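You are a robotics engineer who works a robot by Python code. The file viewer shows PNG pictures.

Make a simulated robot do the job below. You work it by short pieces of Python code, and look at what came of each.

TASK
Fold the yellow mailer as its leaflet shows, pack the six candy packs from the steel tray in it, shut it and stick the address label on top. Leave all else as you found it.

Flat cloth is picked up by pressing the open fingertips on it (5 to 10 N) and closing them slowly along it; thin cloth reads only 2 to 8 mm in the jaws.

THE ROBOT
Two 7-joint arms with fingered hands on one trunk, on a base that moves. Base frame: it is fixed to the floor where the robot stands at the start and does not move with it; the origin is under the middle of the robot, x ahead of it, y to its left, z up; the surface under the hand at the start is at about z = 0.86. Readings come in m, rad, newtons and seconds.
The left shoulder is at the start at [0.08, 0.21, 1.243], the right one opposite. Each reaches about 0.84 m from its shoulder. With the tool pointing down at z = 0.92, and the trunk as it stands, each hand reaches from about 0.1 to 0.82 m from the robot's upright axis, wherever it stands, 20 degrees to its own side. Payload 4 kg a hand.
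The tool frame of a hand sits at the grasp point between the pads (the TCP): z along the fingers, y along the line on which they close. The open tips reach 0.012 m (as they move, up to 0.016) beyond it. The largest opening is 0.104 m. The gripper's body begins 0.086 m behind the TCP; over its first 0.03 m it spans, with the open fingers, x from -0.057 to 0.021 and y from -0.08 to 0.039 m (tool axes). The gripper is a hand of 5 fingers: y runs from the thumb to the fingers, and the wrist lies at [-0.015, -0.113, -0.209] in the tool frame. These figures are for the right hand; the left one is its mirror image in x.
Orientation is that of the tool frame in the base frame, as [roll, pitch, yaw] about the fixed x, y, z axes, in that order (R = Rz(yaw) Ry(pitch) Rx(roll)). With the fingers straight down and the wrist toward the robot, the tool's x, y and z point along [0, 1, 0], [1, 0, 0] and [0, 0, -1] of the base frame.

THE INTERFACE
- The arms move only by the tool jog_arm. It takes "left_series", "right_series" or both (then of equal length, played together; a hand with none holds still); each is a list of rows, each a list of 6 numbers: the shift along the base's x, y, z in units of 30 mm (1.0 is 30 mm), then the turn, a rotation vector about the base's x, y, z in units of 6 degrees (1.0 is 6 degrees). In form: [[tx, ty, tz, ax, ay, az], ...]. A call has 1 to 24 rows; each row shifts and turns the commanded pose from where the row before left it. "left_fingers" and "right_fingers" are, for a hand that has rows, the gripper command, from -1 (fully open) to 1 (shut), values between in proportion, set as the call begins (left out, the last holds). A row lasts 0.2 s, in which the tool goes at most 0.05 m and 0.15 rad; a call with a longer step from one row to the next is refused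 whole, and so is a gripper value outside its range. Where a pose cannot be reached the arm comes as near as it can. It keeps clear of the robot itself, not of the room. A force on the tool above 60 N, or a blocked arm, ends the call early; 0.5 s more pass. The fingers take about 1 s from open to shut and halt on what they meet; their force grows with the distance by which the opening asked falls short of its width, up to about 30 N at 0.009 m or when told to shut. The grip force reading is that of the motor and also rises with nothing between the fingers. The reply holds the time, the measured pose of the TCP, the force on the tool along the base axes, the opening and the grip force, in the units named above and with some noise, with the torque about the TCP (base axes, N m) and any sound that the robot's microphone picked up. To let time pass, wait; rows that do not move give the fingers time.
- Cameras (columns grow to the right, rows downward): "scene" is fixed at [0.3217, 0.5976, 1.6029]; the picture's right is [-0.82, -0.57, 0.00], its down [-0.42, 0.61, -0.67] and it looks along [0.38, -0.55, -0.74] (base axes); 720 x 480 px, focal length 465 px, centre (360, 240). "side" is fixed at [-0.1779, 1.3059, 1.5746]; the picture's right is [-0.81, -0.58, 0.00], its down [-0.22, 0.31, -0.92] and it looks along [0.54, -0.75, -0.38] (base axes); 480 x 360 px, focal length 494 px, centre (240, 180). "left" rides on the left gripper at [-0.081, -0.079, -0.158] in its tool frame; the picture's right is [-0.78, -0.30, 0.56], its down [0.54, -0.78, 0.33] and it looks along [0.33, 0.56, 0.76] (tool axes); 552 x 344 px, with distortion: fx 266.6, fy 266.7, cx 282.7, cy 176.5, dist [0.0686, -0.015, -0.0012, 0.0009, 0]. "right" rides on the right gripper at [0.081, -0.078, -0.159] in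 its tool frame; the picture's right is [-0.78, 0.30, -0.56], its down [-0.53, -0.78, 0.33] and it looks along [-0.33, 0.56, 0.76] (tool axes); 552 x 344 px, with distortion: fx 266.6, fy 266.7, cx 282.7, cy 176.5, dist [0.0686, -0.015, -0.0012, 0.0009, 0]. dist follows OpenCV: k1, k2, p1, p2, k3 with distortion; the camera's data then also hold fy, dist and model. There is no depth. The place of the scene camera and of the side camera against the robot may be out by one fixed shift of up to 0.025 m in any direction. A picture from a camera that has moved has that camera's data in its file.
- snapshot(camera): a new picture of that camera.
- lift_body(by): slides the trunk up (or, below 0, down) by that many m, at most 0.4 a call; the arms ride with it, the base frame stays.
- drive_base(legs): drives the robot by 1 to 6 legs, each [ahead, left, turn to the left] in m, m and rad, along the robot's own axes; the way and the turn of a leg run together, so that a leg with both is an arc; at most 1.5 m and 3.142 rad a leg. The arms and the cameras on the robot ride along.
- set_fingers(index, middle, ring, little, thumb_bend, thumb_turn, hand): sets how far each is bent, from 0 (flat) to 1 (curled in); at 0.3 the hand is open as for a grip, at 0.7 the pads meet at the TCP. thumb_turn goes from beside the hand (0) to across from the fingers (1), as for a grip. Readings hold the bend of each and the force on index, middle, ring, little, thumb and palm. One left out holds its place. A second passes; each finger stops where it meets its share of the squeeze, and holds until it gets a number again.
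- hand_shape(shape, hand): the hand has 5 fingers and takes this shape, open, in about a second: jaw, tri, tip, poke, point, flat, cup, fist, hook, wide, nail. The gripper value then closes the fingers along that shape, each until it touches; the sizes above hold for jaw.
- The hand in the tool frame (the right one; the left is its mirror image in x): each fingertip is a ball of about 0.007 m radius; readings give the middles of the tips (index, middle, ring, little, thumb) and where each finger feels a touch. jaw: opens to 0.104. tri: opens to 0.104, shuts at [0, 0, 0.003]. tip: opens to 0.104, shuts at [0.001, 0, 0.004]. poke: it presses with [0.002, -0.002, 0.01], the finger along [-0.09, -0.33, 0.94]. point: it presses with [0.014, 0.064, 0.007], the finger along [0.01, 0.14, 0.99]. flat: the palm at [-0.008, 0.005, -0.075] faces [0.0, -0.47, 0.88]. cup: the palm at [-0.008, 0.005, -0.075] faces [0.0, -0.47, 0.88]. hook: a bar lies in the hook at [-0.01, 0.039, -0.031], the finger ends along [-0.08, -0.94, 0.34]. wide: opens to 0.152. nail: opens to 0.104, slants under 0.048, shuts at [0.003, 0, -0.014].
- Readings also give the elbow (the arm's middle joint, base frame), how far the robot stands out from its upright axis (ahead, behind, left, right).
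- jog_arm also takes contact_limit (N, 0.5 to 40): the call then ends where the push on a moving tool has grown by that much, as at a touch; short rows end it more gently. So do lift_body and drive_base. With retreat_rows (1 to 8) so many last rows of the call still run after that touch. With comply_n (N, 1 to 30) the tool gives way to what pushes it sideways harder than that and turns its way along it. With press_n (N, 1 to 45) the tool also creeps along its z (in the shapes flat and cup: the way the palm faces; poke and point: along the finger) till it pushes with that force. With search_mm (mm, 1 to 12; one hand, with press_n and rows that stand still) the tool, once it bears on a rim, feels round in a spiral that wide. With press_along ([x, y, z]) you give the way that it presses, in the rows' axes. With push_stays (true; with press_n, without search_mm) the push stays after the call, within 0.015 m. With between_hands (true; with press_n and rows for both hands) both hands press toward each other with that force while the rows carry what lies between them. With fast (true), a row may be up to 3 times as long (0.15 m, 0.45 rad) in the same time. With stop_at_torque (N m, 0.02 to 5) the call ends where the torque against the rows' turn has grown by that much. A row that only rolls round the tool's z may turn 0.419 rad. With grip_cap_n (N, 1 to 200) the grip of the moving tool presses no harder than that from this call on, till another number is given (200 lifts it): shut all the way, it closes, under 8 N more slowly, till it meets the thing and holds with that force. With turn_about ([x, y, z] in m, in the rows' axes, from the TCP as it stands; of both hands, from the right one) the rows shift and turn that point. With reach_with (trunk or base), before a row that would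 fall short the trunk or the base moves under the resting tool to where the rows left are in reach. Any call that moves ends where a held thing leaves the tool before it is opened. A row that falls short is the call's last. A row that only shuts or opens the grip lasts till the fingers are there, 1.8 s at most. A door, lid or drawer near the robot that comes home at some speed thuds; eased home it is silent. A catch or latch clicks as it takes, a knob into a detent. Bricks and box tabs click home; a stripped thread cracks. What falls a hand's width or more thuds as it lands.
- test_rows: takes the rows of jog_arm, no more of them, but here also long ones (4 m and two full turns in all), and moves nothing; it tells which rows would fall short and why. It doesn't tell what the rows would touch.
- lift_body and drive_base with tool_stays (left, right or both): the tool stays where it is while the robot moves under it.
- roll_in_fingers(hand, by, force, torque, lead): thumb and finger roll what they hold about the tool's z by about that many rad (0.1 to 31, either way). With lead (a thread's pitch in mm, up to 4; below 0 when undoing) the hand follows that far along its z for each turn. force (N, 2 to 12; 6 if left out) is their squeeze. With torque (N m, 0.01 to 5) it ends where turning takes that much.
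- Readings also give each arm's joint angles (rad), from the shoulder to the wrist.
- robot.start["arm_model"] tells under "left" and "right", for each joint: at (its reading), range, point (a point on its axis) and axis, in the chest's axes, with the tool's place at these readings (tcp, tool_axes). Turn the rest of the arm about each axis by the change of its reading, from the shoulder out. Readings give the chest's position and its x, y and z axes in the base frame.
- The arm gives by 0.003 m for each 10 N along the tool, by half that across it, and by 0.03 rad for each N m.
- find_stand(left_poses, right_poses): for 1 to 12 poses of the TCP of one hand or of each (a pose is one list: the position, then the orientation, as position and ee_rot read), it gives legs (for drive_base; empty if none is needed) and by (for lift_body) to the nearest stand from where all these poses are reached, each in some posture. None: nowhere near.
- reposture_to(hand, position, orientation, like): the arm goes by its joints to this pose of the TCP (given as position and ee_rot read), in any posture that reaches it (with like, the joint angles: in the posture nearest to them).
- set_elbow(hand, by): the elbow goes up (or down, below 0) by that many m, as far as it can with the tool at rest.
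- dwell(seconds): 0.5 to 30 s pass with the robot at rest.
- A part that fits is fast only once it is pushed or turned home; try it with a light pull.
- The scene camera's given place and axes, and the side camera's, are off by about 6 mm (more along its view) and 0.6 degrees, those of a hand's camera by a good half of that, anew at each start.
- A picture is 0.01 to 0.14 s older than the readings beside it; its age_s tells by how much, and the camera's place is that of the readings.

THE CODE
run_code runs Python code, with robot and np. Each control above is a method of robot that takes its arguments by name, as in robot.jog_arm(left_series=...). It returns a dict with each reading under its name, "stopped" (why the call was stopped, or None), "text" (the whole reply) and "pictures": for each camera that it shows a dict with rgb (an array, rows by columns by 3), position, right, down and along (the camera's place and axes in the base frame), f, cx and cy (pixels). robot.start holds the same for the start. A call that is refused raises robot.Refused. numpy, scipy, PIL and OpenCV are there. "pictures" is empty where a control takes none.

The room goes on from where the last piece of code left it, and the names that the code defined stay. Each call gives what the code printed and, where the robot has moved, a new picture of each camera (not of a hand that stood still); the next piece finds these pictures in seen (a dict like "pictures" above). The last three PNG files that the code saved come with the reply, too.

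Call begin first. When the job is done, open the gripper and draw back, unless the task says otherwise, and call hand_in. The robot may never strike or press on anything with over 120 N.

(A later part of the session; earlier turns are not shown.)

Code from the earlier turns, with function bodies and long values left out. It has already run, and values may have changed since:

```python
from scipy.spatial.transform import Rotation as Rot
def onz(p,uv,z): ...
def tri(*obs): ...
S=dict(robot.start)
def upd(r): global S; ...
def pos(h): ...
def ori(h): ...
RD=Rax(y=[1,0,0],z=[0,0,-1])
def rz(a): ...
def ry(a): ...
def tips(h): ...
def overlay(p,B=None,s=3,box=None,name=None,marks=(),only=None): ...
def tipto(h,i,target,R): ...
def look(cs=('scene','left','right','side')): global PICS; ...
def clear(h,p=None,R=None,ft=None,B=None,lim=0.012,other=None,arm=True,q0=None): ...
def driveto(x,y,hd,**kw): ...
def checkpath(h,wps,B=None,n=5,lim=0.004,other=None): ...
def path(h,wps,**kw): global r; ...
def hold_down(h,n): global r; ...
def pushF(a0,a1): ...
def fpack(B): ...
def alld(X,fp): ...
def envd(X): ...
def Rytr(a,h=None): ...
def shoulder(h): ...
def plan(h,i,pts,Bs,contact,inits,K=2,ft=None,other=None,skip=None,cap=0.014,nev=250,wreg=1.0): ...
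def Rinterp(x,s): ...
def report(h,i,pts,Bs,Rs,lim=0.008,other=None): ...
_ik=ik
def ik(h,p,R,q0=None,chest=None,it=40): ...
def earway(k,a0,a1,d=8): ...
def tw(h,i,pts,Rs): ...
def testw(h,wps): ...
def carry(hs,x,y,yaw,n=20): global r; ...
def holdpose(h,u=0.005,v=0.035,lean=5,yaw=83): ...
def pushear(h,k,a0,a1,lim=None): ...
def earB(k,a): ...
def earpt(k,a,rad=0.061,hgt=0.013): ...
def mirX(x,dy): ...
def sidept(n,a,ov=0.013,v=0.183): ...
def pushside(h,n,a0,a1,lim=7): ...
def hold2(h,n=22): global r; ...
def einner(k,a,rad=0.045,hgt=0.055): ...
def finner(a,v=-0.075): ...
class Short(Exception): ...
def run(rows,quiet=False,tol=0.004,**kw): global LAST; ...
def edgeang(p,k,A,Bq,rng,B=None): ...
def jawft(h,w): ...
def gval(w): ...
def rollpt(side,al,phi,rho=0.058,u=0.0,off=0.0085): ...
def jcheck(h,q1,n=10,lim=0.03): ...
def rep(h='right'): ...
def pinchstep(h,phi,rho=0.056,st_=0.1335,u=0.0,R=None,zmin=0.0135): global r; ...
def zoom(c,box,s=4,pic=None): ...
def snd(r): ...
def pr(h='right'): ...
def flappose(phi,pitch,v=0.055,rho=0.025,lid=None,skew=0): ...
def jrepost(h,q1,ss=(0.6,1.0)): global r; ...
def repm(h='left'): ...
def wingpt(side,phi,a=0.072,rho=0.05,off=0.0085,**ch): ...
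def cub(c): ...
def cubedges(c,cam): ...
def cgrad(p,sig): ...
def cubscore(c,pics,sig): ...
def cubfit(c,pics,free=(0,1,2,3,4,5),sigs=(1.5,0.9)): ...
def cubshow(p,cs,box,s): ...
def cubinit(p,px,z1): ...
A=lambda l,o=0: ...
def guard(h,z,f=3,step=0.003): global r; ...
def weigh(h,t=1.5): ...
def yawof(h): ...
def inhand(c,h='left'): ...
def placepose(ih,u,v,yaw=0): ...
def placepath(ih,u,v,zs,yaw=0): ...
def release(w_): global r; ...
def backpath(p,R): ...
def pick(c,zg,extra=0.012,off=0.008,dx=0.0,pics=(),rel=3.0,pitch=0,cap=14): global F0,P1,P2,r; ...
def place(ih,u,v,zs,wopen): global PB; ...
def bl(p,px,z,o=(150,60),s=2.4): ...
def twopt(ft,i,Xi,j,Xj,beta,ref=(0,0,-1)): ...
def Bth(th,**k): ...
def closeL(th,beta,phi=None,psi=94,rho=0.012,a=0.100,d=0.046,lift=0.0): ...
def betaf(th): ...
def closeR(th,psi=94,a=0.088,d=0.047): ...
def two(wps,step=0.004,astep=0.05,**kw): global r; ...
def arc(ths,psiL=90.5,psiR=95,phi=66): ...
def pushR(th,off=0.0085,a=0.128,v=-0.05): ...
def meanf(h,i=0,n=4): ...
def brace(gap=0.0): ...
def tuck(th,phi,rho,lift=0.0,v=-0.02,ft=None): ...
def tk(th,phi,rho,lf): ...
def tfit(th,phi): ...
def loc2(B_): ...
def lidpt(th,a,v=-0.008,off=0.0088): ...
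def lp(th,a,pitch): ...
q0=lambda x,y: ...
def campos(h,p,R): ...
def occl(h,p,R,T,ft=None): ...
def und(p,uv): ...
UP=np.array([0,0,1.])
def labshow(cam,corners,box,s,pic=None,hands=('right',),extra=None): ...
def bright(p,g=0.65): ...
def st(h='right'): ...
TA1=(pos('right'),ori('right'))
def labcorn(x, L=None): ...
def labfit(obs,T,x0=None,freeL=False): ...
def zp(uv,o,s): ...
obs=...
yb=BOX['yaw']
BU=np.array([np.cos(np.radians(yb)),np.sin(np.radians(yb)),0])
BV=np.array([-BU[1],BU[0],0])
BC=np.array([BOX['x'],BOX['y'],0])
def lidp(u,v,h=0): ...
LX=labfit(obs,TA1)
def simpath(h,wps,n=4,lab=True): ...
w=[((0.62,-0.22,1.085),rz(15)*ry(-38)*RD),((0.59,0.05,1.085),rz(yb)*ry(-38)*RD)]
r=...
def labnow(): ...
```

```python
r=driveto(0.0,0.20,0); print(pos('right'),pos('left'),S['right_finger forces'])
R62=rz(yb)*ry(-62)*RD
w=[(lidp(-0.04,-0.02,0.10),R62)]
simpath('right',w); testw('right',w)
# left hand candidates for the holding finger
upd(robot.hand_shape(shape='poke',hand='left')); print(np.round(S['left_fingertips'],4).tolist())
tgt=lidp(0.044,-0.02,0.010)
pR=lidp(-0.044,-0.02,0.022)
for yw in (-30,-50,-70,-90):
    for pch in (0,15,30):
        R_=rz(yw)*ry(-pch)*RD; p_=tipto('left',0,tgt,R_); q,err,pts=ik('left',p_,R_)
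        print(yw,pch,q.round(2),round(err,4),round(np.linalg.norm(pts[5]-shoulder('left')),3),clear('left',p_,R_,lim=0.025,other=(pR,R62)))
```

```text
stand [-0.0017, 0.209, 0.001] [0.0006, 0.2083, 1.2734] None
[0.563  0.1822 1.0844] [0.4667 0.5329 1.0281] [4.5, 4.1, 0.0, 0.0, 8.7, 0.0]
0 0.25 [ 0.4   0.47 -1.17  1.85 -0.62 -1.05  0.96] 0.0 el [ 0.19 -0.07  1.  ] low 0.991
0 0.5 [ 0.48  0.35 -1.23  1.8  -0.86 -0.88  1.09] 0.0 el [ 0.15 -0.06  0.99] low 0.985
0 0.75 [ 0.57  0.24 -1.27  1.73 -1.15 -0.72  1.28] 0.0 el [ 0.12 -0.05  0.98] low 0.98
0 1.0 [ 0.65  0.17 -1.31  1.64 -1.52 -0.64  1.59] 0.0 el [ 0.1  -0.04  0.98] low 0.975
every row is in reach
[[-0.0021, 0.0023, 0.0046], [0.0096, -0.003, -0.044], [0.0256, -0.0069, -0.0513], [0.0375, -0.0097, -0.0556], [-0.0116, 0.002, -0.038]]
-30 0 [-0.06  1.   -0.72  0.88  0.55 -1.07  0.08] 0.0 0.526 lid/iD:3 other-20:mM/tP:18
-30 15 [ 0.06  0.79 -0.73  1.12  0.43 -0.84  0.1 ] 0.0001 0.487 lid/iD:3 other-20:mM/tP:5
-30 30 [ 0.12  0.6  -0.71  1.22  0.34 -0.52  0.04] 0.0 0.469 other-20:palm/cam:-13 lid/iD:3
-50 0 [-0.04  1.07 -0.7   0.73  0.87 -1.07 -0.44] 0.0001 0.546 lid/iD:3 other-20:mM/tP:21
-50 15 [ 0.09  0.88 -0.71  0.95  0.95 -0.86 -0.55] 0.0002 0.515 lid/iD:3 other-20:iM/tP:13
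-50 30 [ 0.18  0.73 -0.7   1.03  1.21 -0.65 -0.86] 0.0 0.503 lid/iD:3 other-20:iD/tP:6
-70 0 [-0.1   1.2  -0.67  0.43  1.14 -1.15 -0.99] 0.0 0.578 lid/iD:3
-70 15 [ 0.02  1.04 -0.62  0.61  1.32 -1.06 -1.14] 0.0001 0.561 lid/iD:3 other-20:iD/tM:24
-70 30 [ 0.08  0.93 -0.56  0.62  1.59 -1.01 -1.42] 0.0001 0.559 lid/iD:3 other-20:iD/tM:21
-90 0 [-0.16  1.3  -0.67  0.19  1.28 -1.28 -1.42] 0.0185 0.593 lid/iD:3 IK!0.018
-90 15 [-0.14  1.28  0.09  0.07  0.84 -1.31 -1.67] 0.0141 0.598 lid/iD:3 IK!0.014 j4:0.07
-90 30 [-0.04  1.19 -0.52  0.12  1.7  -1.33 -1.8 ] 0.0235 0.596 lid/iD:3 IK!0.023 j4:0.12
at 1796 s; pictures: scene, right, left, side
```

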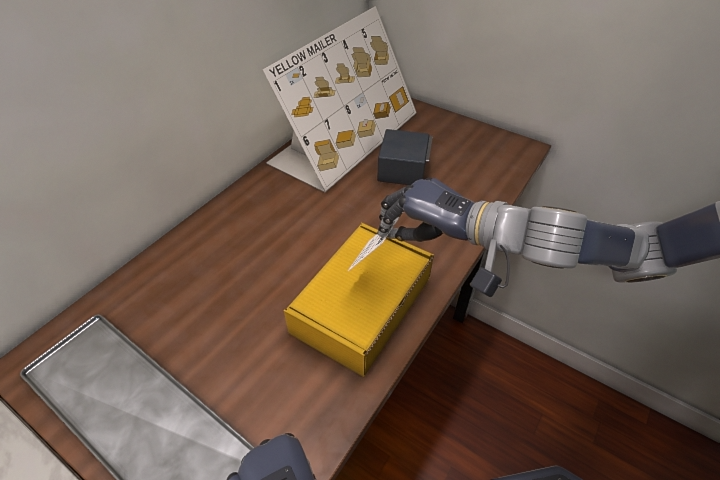

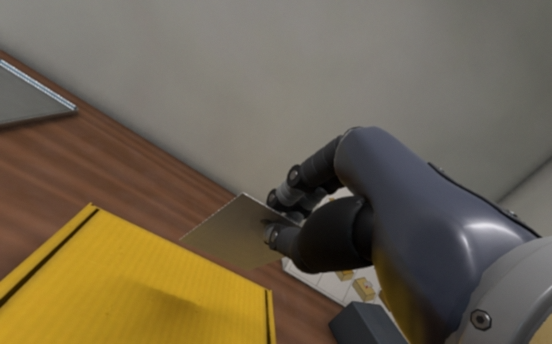

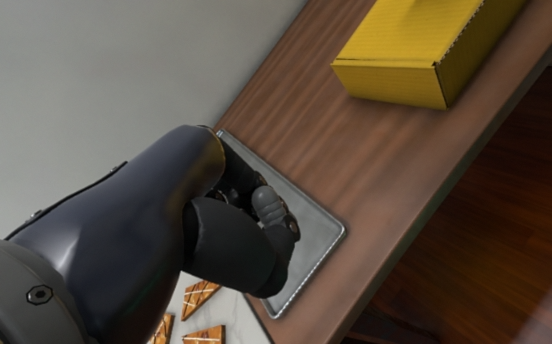

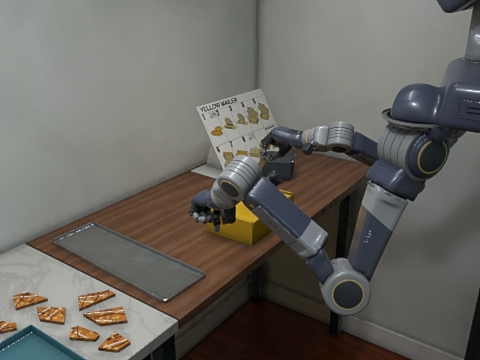

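```python
RLh=rz(-55)*RD
wl=[((0.55,0.42,1.05),rz(-40)*RD),(lidp(0.07,0.11,0.07),RLh)]
checkpath('left',wl,lim=0.02,other=(lidp(-0.04,-0.02,0.10),R62)); testw('left',wl)
r=path('right',[(lidp(-0.04,-0.02,0.10),R62)],step=0.01,astep=0.05); print(r['stopped'],pos('right'),S['right_joint angles'],S['right_finger forces'],S['right_elbow'])
r=path('left',wl,step=0.025); print(r['stopped'],pos('left'),S['left_joint angles'])
upd(robot.dwell(seconds=0.5)); look(); PA2={c:PICS[c] for c in PICS}; TA2=(pos('right'),ori('right'))
lidc=[lidp(a_,b_) for a_,b_ in ((0.0575,0.018),(0.0575,-0.058),(-0.0575,-0.058),(-0.0575,0.018))]
labshow('right',labnow(),(160,160,330,300),6,pic=bright(PICS['right'])).save('a.png'); labshow('left',labnow(),(230,0,552,240),4,extra=lidc).save('b.png'); labshow('scene',labnow(),(270,180,470,380),5,extra=lidc).save('c.png')
```

```text
every row is in reach
None [0.5683 0.1712 1.0325] [0.634, 0.159, -1.295, 1.649, -1.525, -0.634, 1.587] [4.1, 4.5, 0.0, 0.0, 8.4, 0.0] [0.1003, -0.0443, 0.9768]
None [0.6717 0.3033 1.0057] [0.175, 1.143, -0.571, 0.759, 0.963, -1.319, -0.75]
at 1802 s; pictures: scene, right, left, side, a.png, b.png, c.png
```

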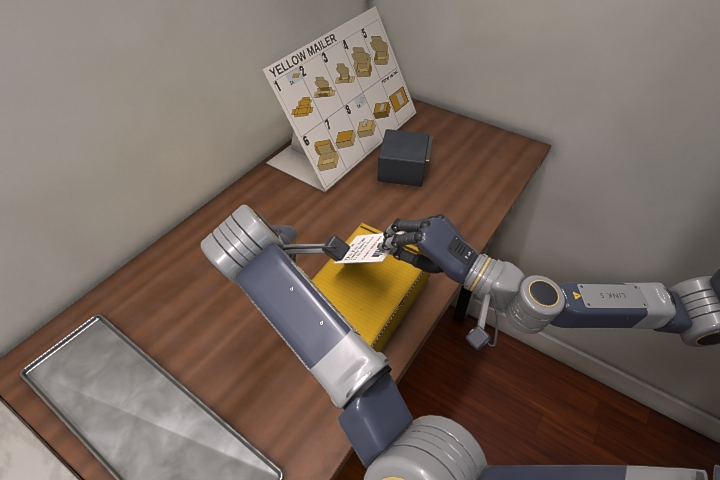

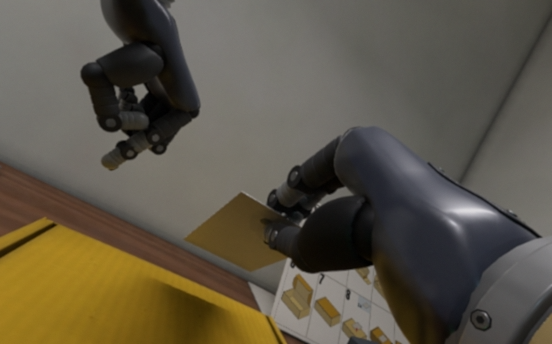

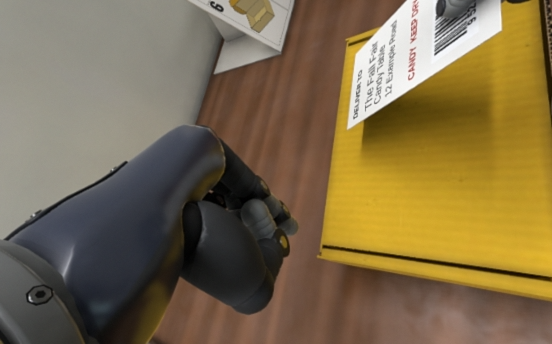

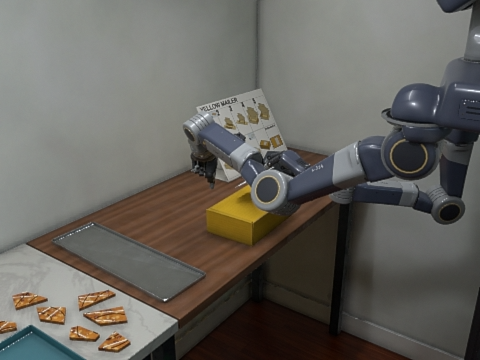

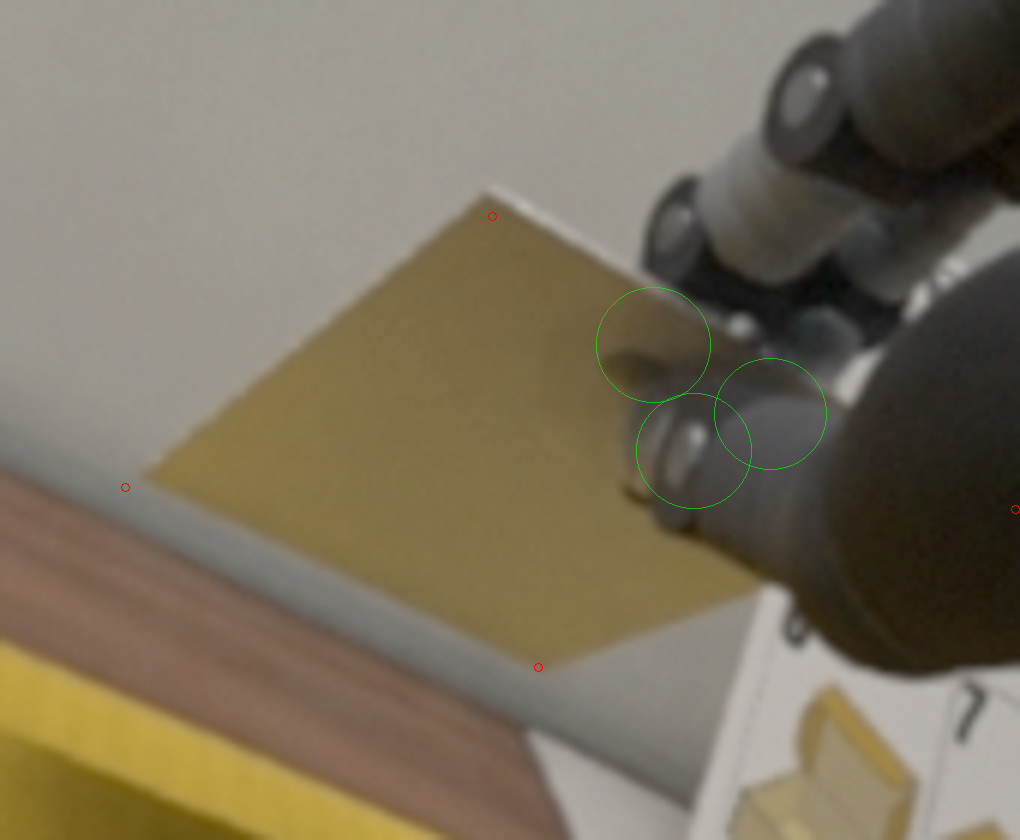

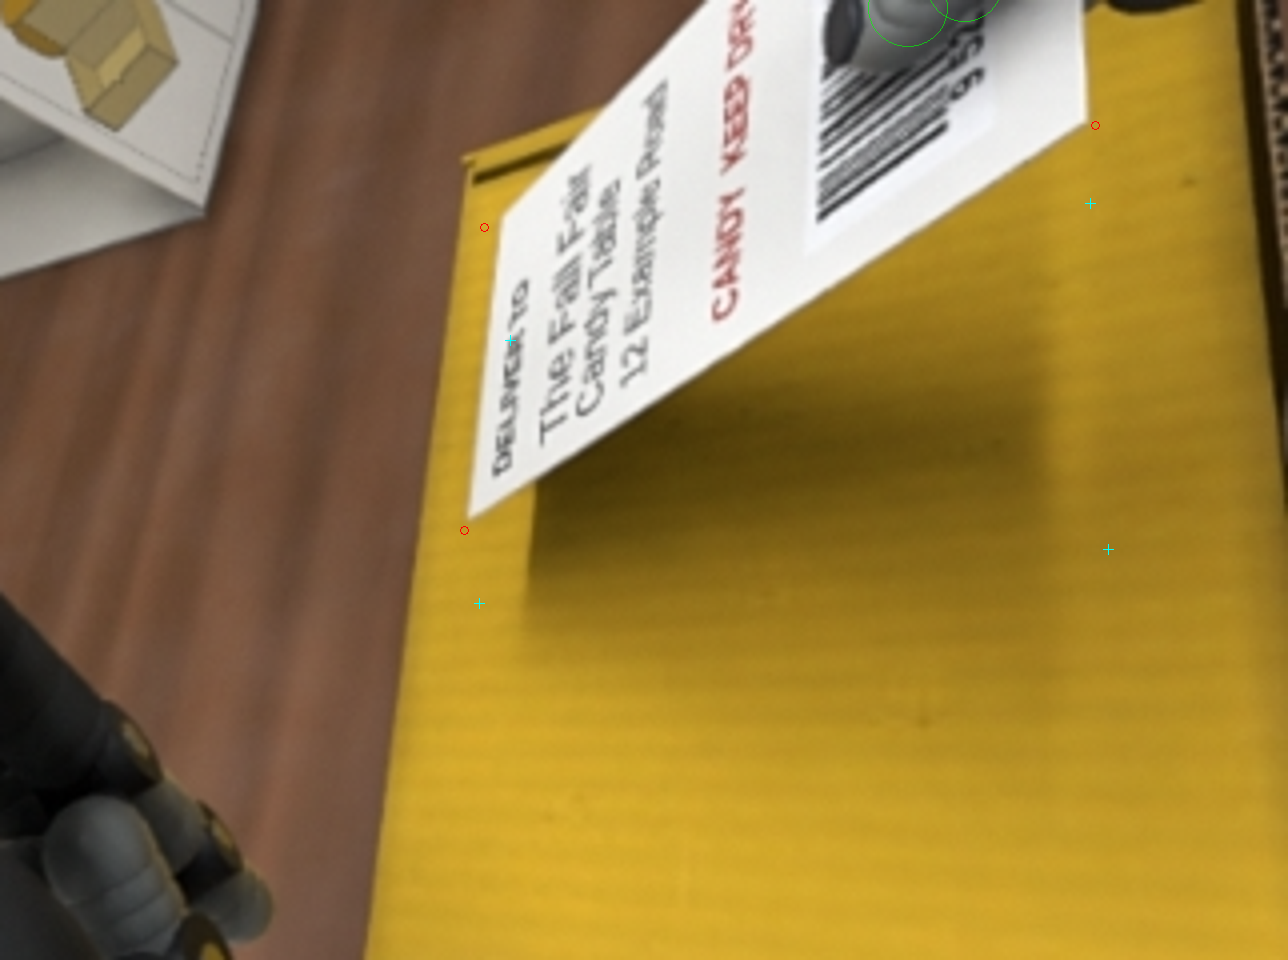

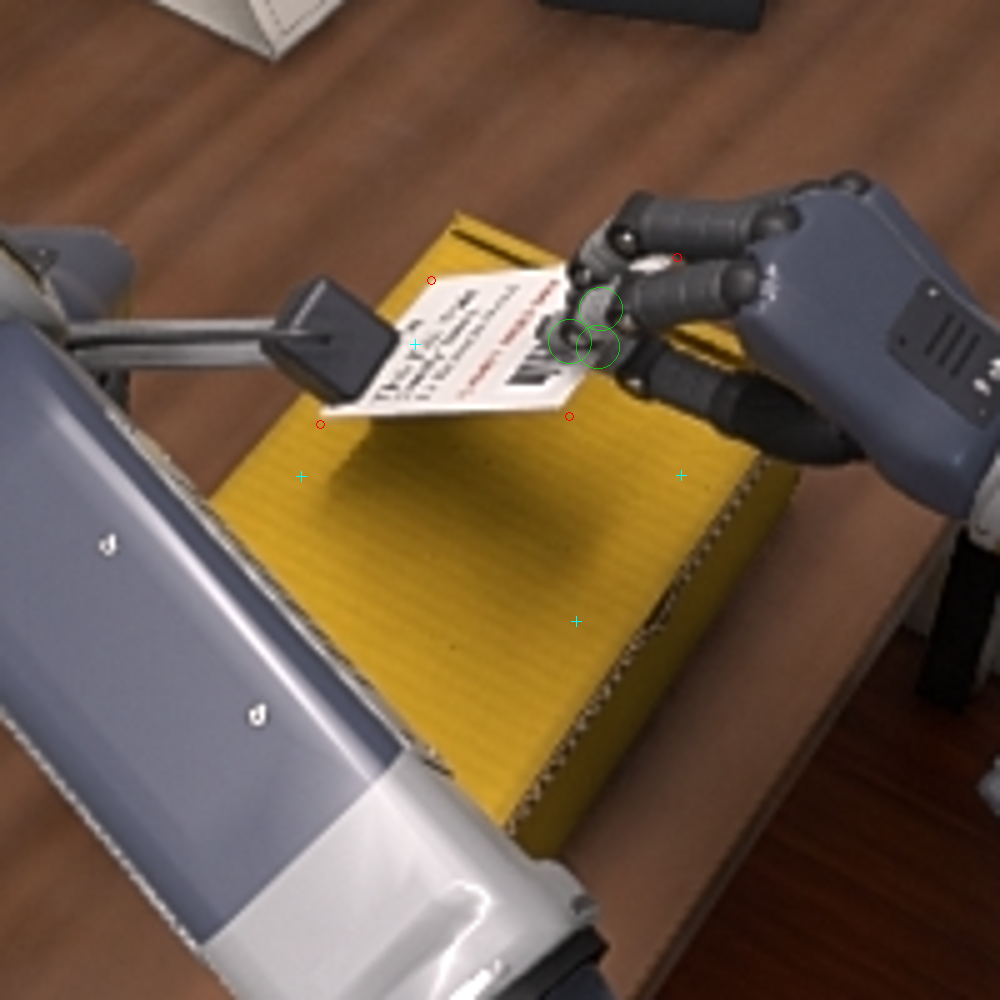

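```python
obs=[(PA2['right'],0,zp((487,191),(160,160),6)),(PA2['right'],1,zp((140,473),(160,160),6)),(PA2['right'],2,zp((545,674),(160,160),6)),
     (PA2['left'],0,zp((1087,120),(230,0),4)),(PA2['left'],1,zp((468,520),(230,0),4)),(PA2['left'],2,zp((503,215),(230,0),4)),
     (PA2['scene'],0,zp((561,408),(270,180),5)),(PA2['scene'],1,zp((318,416),(270,180),5)),(PA2['scene'],2,zp((434,277),(270,180),5))]
LX=labfit(obs,TA2,LX)
def inbox(X): return ((np.atleast_2d(X)-BC)@np.c_[BU,BV,UP])
print(inbox(labnow()).round(4))
ob=overlay
```

```text
res [ 0.9 -0.6  0.1  1.1  0.7  0.7  0.5  0.4 -1.9  0.4 -1.1  0.6  0.8  1.1
  0.8  0.4  1.4  0.9 -0.9] x [ 0.002   0.003  -0.0137] [ 6.  -0.7 -0.5] []
[[-0.0498  0.0209  1.0417]
 [ 0.0455  0.0196  0.9773]
 [ 0.0452 -0.0564  0.9784]
 [-0.0501 -0.0551  1.0428]]
at 1802 s; pictures: none, as the robot has not moved
```

```python
pl=PA2['left']
print('back-right',inbox(onz(pl,zp((466,158),(230,0),4),0.9345)).round(4),'back-left',inbox(onz(pl,(319,257),0.9345)).round(4),'front',inbox(onz(pl,zp((1262,100),(230,0),4),0.932)).round(4),inbox(onz(pl,zp((1284,330),(230,0),4),0.932)).round(4))
R65=rz(yb)*ry(-65)*RD
Ff=labcorn(LX)[1:3].mean(0)
p1=lidp(0.0565,-0.021,0.005)-R65.apply(Ff)
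print(inbox(p1))
r=path('right',[(p1+0.015*UP,R65),(p1,R65)],step=0.005,astep=0.03,contact_limit=3); print(r['stopped'],inbox(pos('right')),S['right_joint angles'],S['right_finger forces'])
r=path('left',[(lidp(0.075,0.07,0.06),RLh)],step=0.02); print(r['stopped'],pos('left'),clear('left',lim=0.03))
upd(robot.dwell(seconds=0.5)); look()
print(inbox(labnow()).round(4))
labshow('right',labnow(),(120,160,330,310),5,pic=bright(PICS['right']),extra=lidc).save('a.png'); labshow('left',labnow(),(230,0,552,270),4,extra=lidc).save('b.png')
```

```text
back-right [[ 0.0783 -0.1267  0.9345]] back-left [[0.0755 0.1225 0.9345]] front [[-0.0818 -0.0722  0.932 ]] [[-0.0816 -0.0215  0.932 ]]
[[-0.03082659 -0.0214517   0.99089941]]
None [[-0.03079894 -0.02178153  0.9914    ]] [0.691, 0.195, -1.407, 1.466, -1.789, -0.714, 1.934] [4.8, 4.2, 0.0, 0.1, 8.9, 0.0]
None [0.6797 0.2628 0.9957] 
[[-0.041   0.0194  0.997 ]
 [ 0.0573  0.0178  0.9375]
 [ 0.0567 -0.0582  0.9384]
 [-0.0416 -0.0566  0.998 ]]
at 1806 s; pictures: scene, right, left, side, a.png, b.png
```

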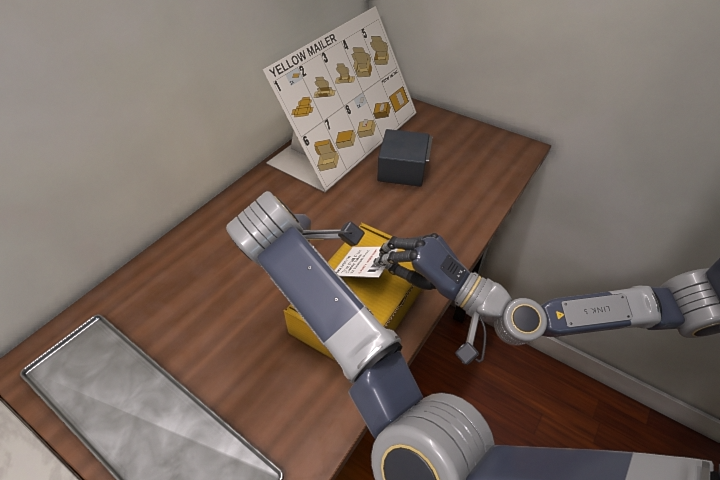

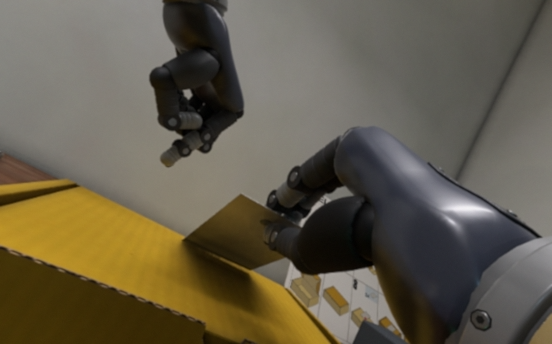

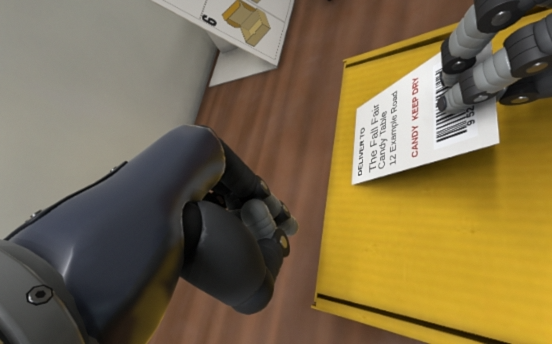

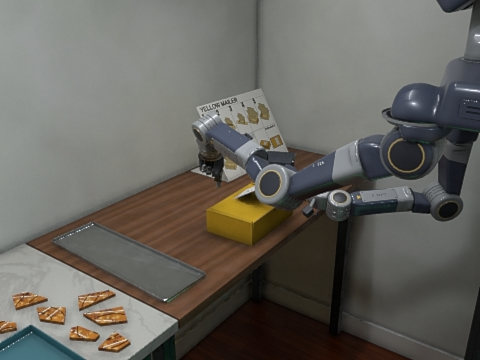

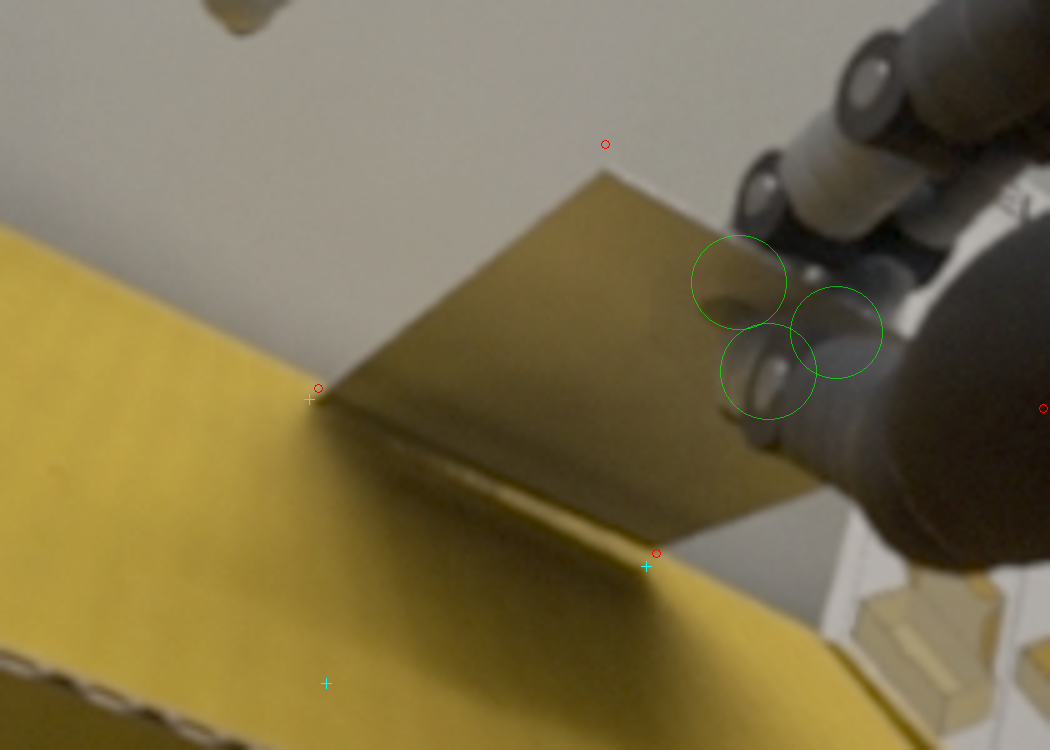

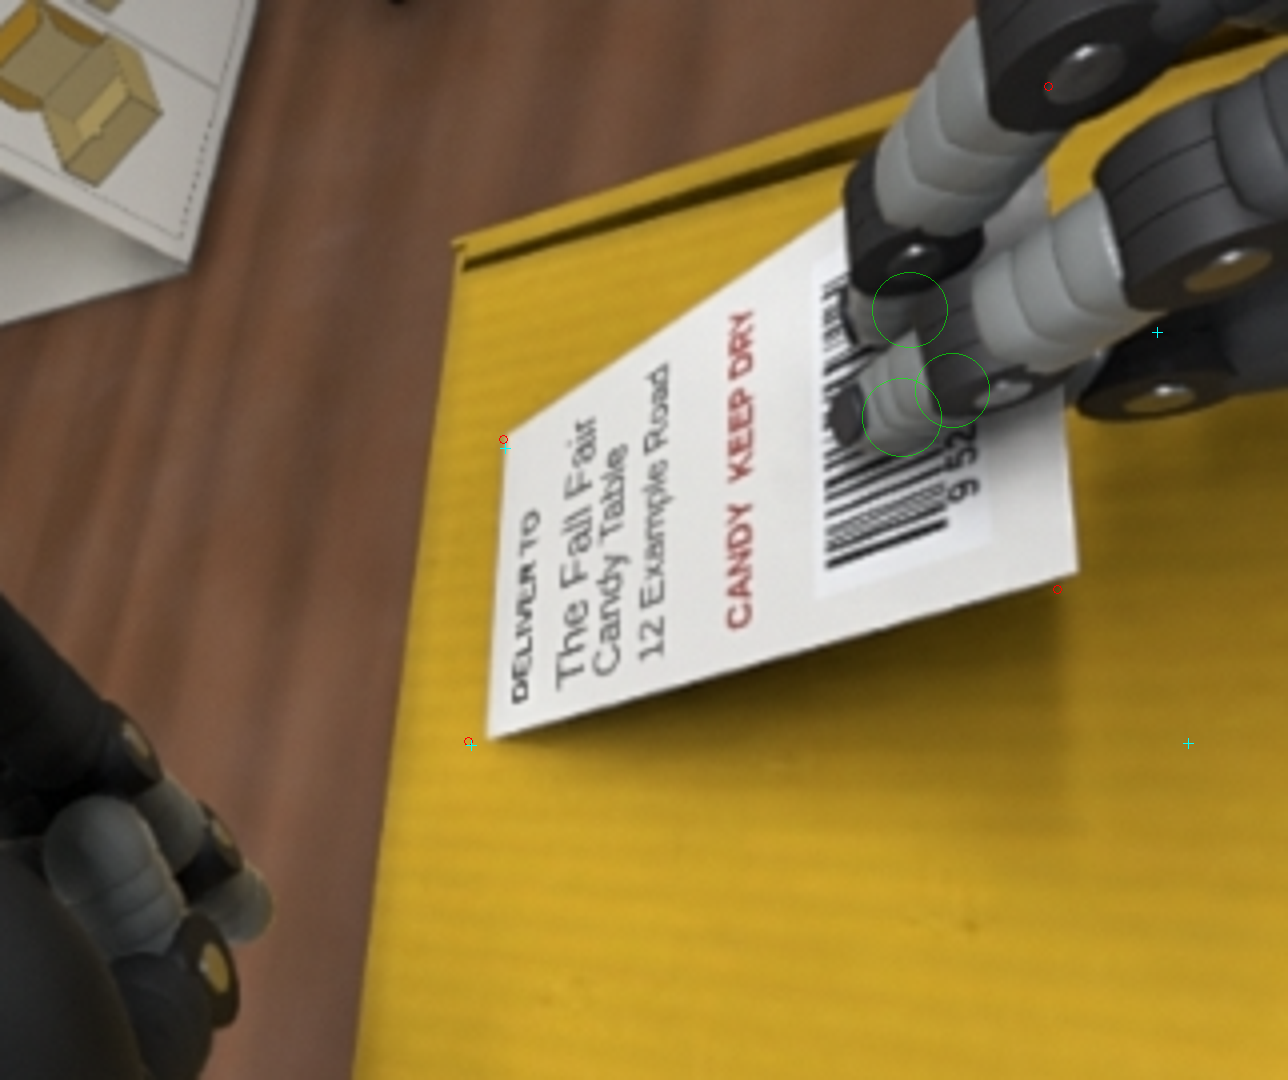

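```python
pl=PICS['left']
for nm,uv,z in (('lab FL',(487,741),0.9362),('lab FR',(507,435),0.939),('back R',(457,243),0.9345),('back mid',(400,700),0.935),('back L',(356,1075),0.935)):
    print(nm,inbox(onz(pl,zp(uv,(230,0),4),z)).round(4))
print('back-left corner',inbox(onz(pl,(311,307),0.9345)).round(4))
print('FL tri',[inbox(x).round(4) if i==0 else x for i,x in enumerate(tri((pl,zp((487,741),(230,0),4)),(PICS['right'],zp((314,402),(120,160),5))))])
print('FR tri',[inbox(x).round(4) if i==0 else x for i,x in enumerate(tri((pl,zp((507,435),(230,0),4)),(PICS['right'],zp((655,549),(120,160),5))))])
print('NL tri',[inbox(x).round(4) if i==0 else x for i,x in enumerate(tri((pl,zp((1078,572),(230,0),4)),(PICS['right'],zp((605,169),(120,160),5))))])
```

```text
lab FL [[0.0535 0.0173 0.9362]]
lab FR [[ 0.0558 -0.059   0.939 ]]
back R [[ 0.0786 -0.1261  0.9345]]
back mid [[0.0765 0.0064 0.935 ]]
back L [[0.0755 0.0914 0.935 ]]
back-left corner [[0.0782 0.1219 0.9345]]
FL tri [array([[0.0537, 0.0175, 0.9358]]), [0.0002, 0.0002]]
FR tri [array([[ 0.0556, -0.0577,  0.9396]]), [0.0008, 0.0008]]
NL tri [array([[-0.0428,  0.0172,  0.9947]]), [0.0009, 0.0009]]
at 1806 s; pictures: none, as the robot has not moved
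```

```python
def st2(h='right'):
    F=np.array(S[h+'_mean force']); print(h,inbox(pos(h)).round(4)[0],'F',F.round(2),'M',S[h+'_moment'],'ff',S[h+'_finger forces'],S.get(h+'_touch'),(S['stopped'] or '')[:80])
piv=lidp(0.0565,-0.021,0.0005); Rr=np.linalg.norm(Ff)
def arcp(a): return piv-Rr*np.cos(np.radians(a))*BU+Rr*np.sin(np.radians(a))*UP
print(inbox(arcp(31)),inbox(arcp(12.5)),clear('right',arcp(12.5),R65,lim=0.02))
for a in (30,25,20,15.5):
    r=path('right',[(arcp(a),R65)],step=0.003,contact_limit=2.5); upd(robot.dwell(seconds=0.5)) if not r['stopped'] else None; st2(); snd(r)
    if r['stopped']: break
look()
labshow('right',None,(120,160,330,310),5,pic=bright(PICS['right']),extra=lidc).save('a.png'); labshow('left',None,(230,0,552,270),4,extra=lidc).save('b.png')
```

```text
[[-0.03009837 -0.021       0.98763305]] [[-0.04213377 -0.021       0.95746608]] lid/tM:5 F/tM:6 T/tM:8
right [-0.0308 -0.0223  0.9884] F [ 0.45 -0.15  0.07] M [0.02, 0.02, 0.0] ff [4.5, 4.3, 0.1, 0.1, 8.8, 0.0] [[0.0094, 0.0, 0.0029], [-0.0091, 0.0012, 0.0028], None, None, [0.0001, -0.0001, 0.0025]] 
right [-0.0352 -0.0194  0.9778] F [-0.09 -0.4   0.25] M [0.0, -0.03, -0.01] ff [4.7, 4.3, 0.1, 0.1, 8.8, 0.1] [[0.0089, 0.0002, 0.0036], [-0.0087, 0.0003, 0.0029], None, None, [-0.0005, 0.0, 0.002]] 
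right [-0.0392 -0.0223  0.9697] F [-0.04 -0.13  0.23] M [0.05, 0.0, -0.01] ff [4.9, 4.3, 0.1, 0.0, 9.1, 0.1] [[0.0095, -0.0005, 0.0043], [-0.0089, 0.0007, 0.0041], None, None, [0.0, -0.0005, 0.0018]] 
right [-0.0413 -0.0204  0.9656] F [ 0.15 -0.29  0.32] M [0.03, 0.0, 0.02] ff [4.8, 4.5, 0.0, 0.0, 8.9, 0.0] [[0.0103, 0.0, 0.0059], [-0.0089, 0.0016, 0.004], None, None, [-0.0002, -0.0002, 0.0026]]
at 1812 s; pictures: scene, right, side, a.png, b.png
```

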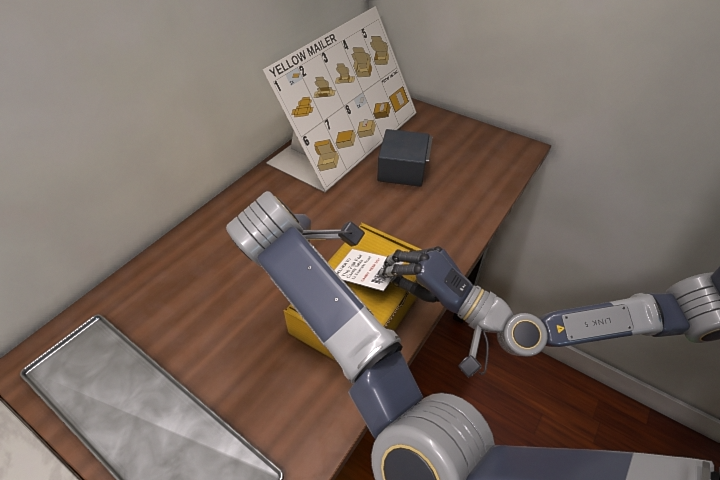

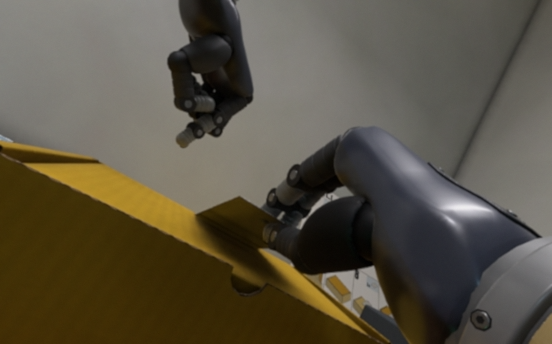

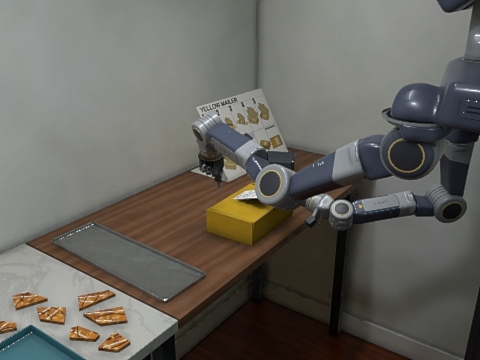

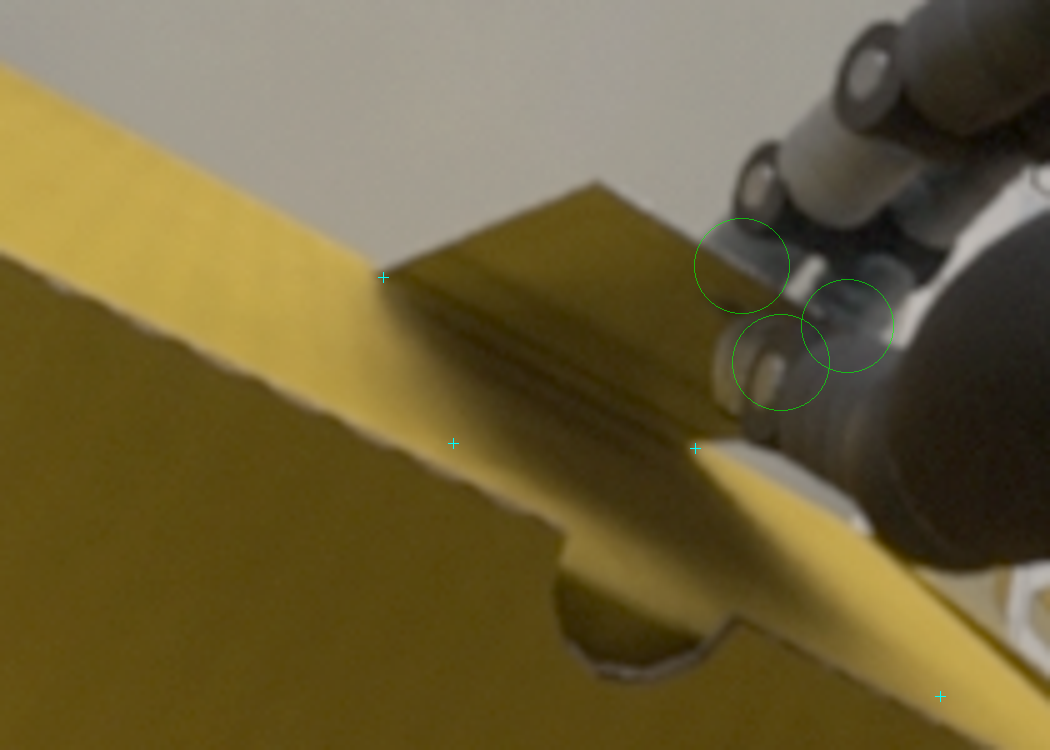

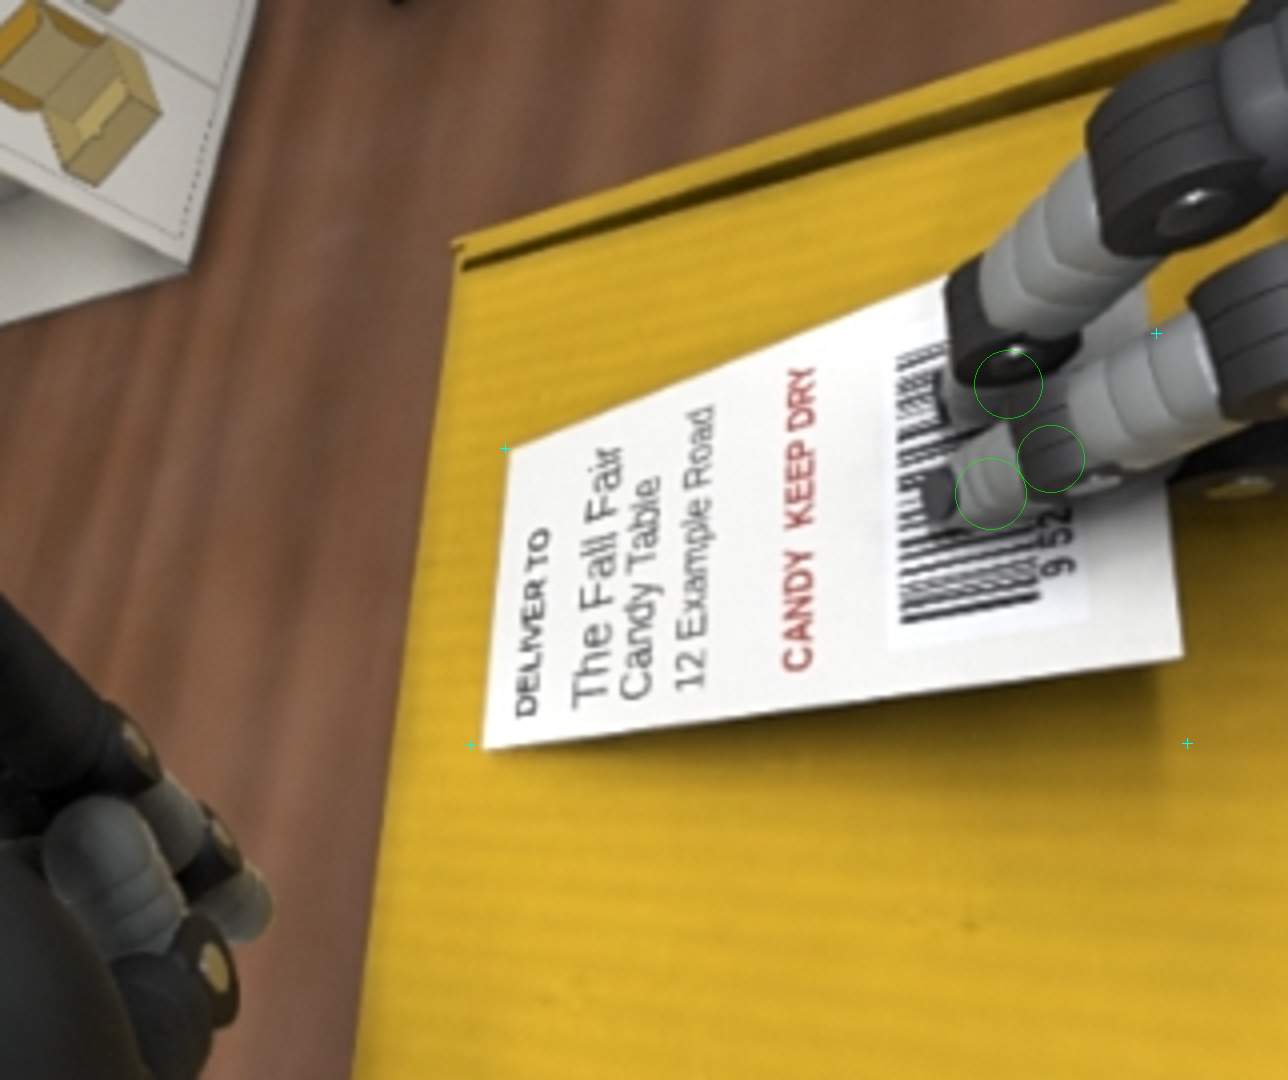

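```python
r=path('right',[(arcp(12.3),R65)],step=0.002,contact_limit=2); upd(robot.dwell(seconds=0.5)); st2(); snd(r)
tg=lidp(0.045,-0.021,0.002+0.007)
wl=[(tipto('left',0,tg+0.035*UP+0.01*BU,RLh),RLh),(tipto('left',0,tg+0.008*UP,RLh),RLh)]
checkpath('left',wl,lim=0.015)
r=path('left',wl,step=0.012,contact_limit=3); print(r['stopped'],inbox(tips('left')[0]).round(4))
look()
labshow('right',None,(120,140,330,310),5,pic=bright(PICS['right']),extra=lidc,hands=('left','right')).save('a.png'); labshow('left',None,(230,100,552,344),4,extra=lidc,hands=('left','right')).save('b.png')
```

```text
right [-0.0419 -0.021   0.9557] F [0.26 0.22 0.33] M [0.0, -0.06, -0.01] ff [5.3, 4.6, 0.0, 0.0, 9.4, 0.0] [[0.0099, 0.0008, 0.0051], [-0.0093, 0.0009, 0.0041], None, None, [0.0, -0.0013, 0.0007]] 
   left 1 1.0 lid/iD:10
None [[ 0.0437 -0.0193  0.9501]]
at 1819 s; pictures: scene, right, left, side, a.png, b.png
```

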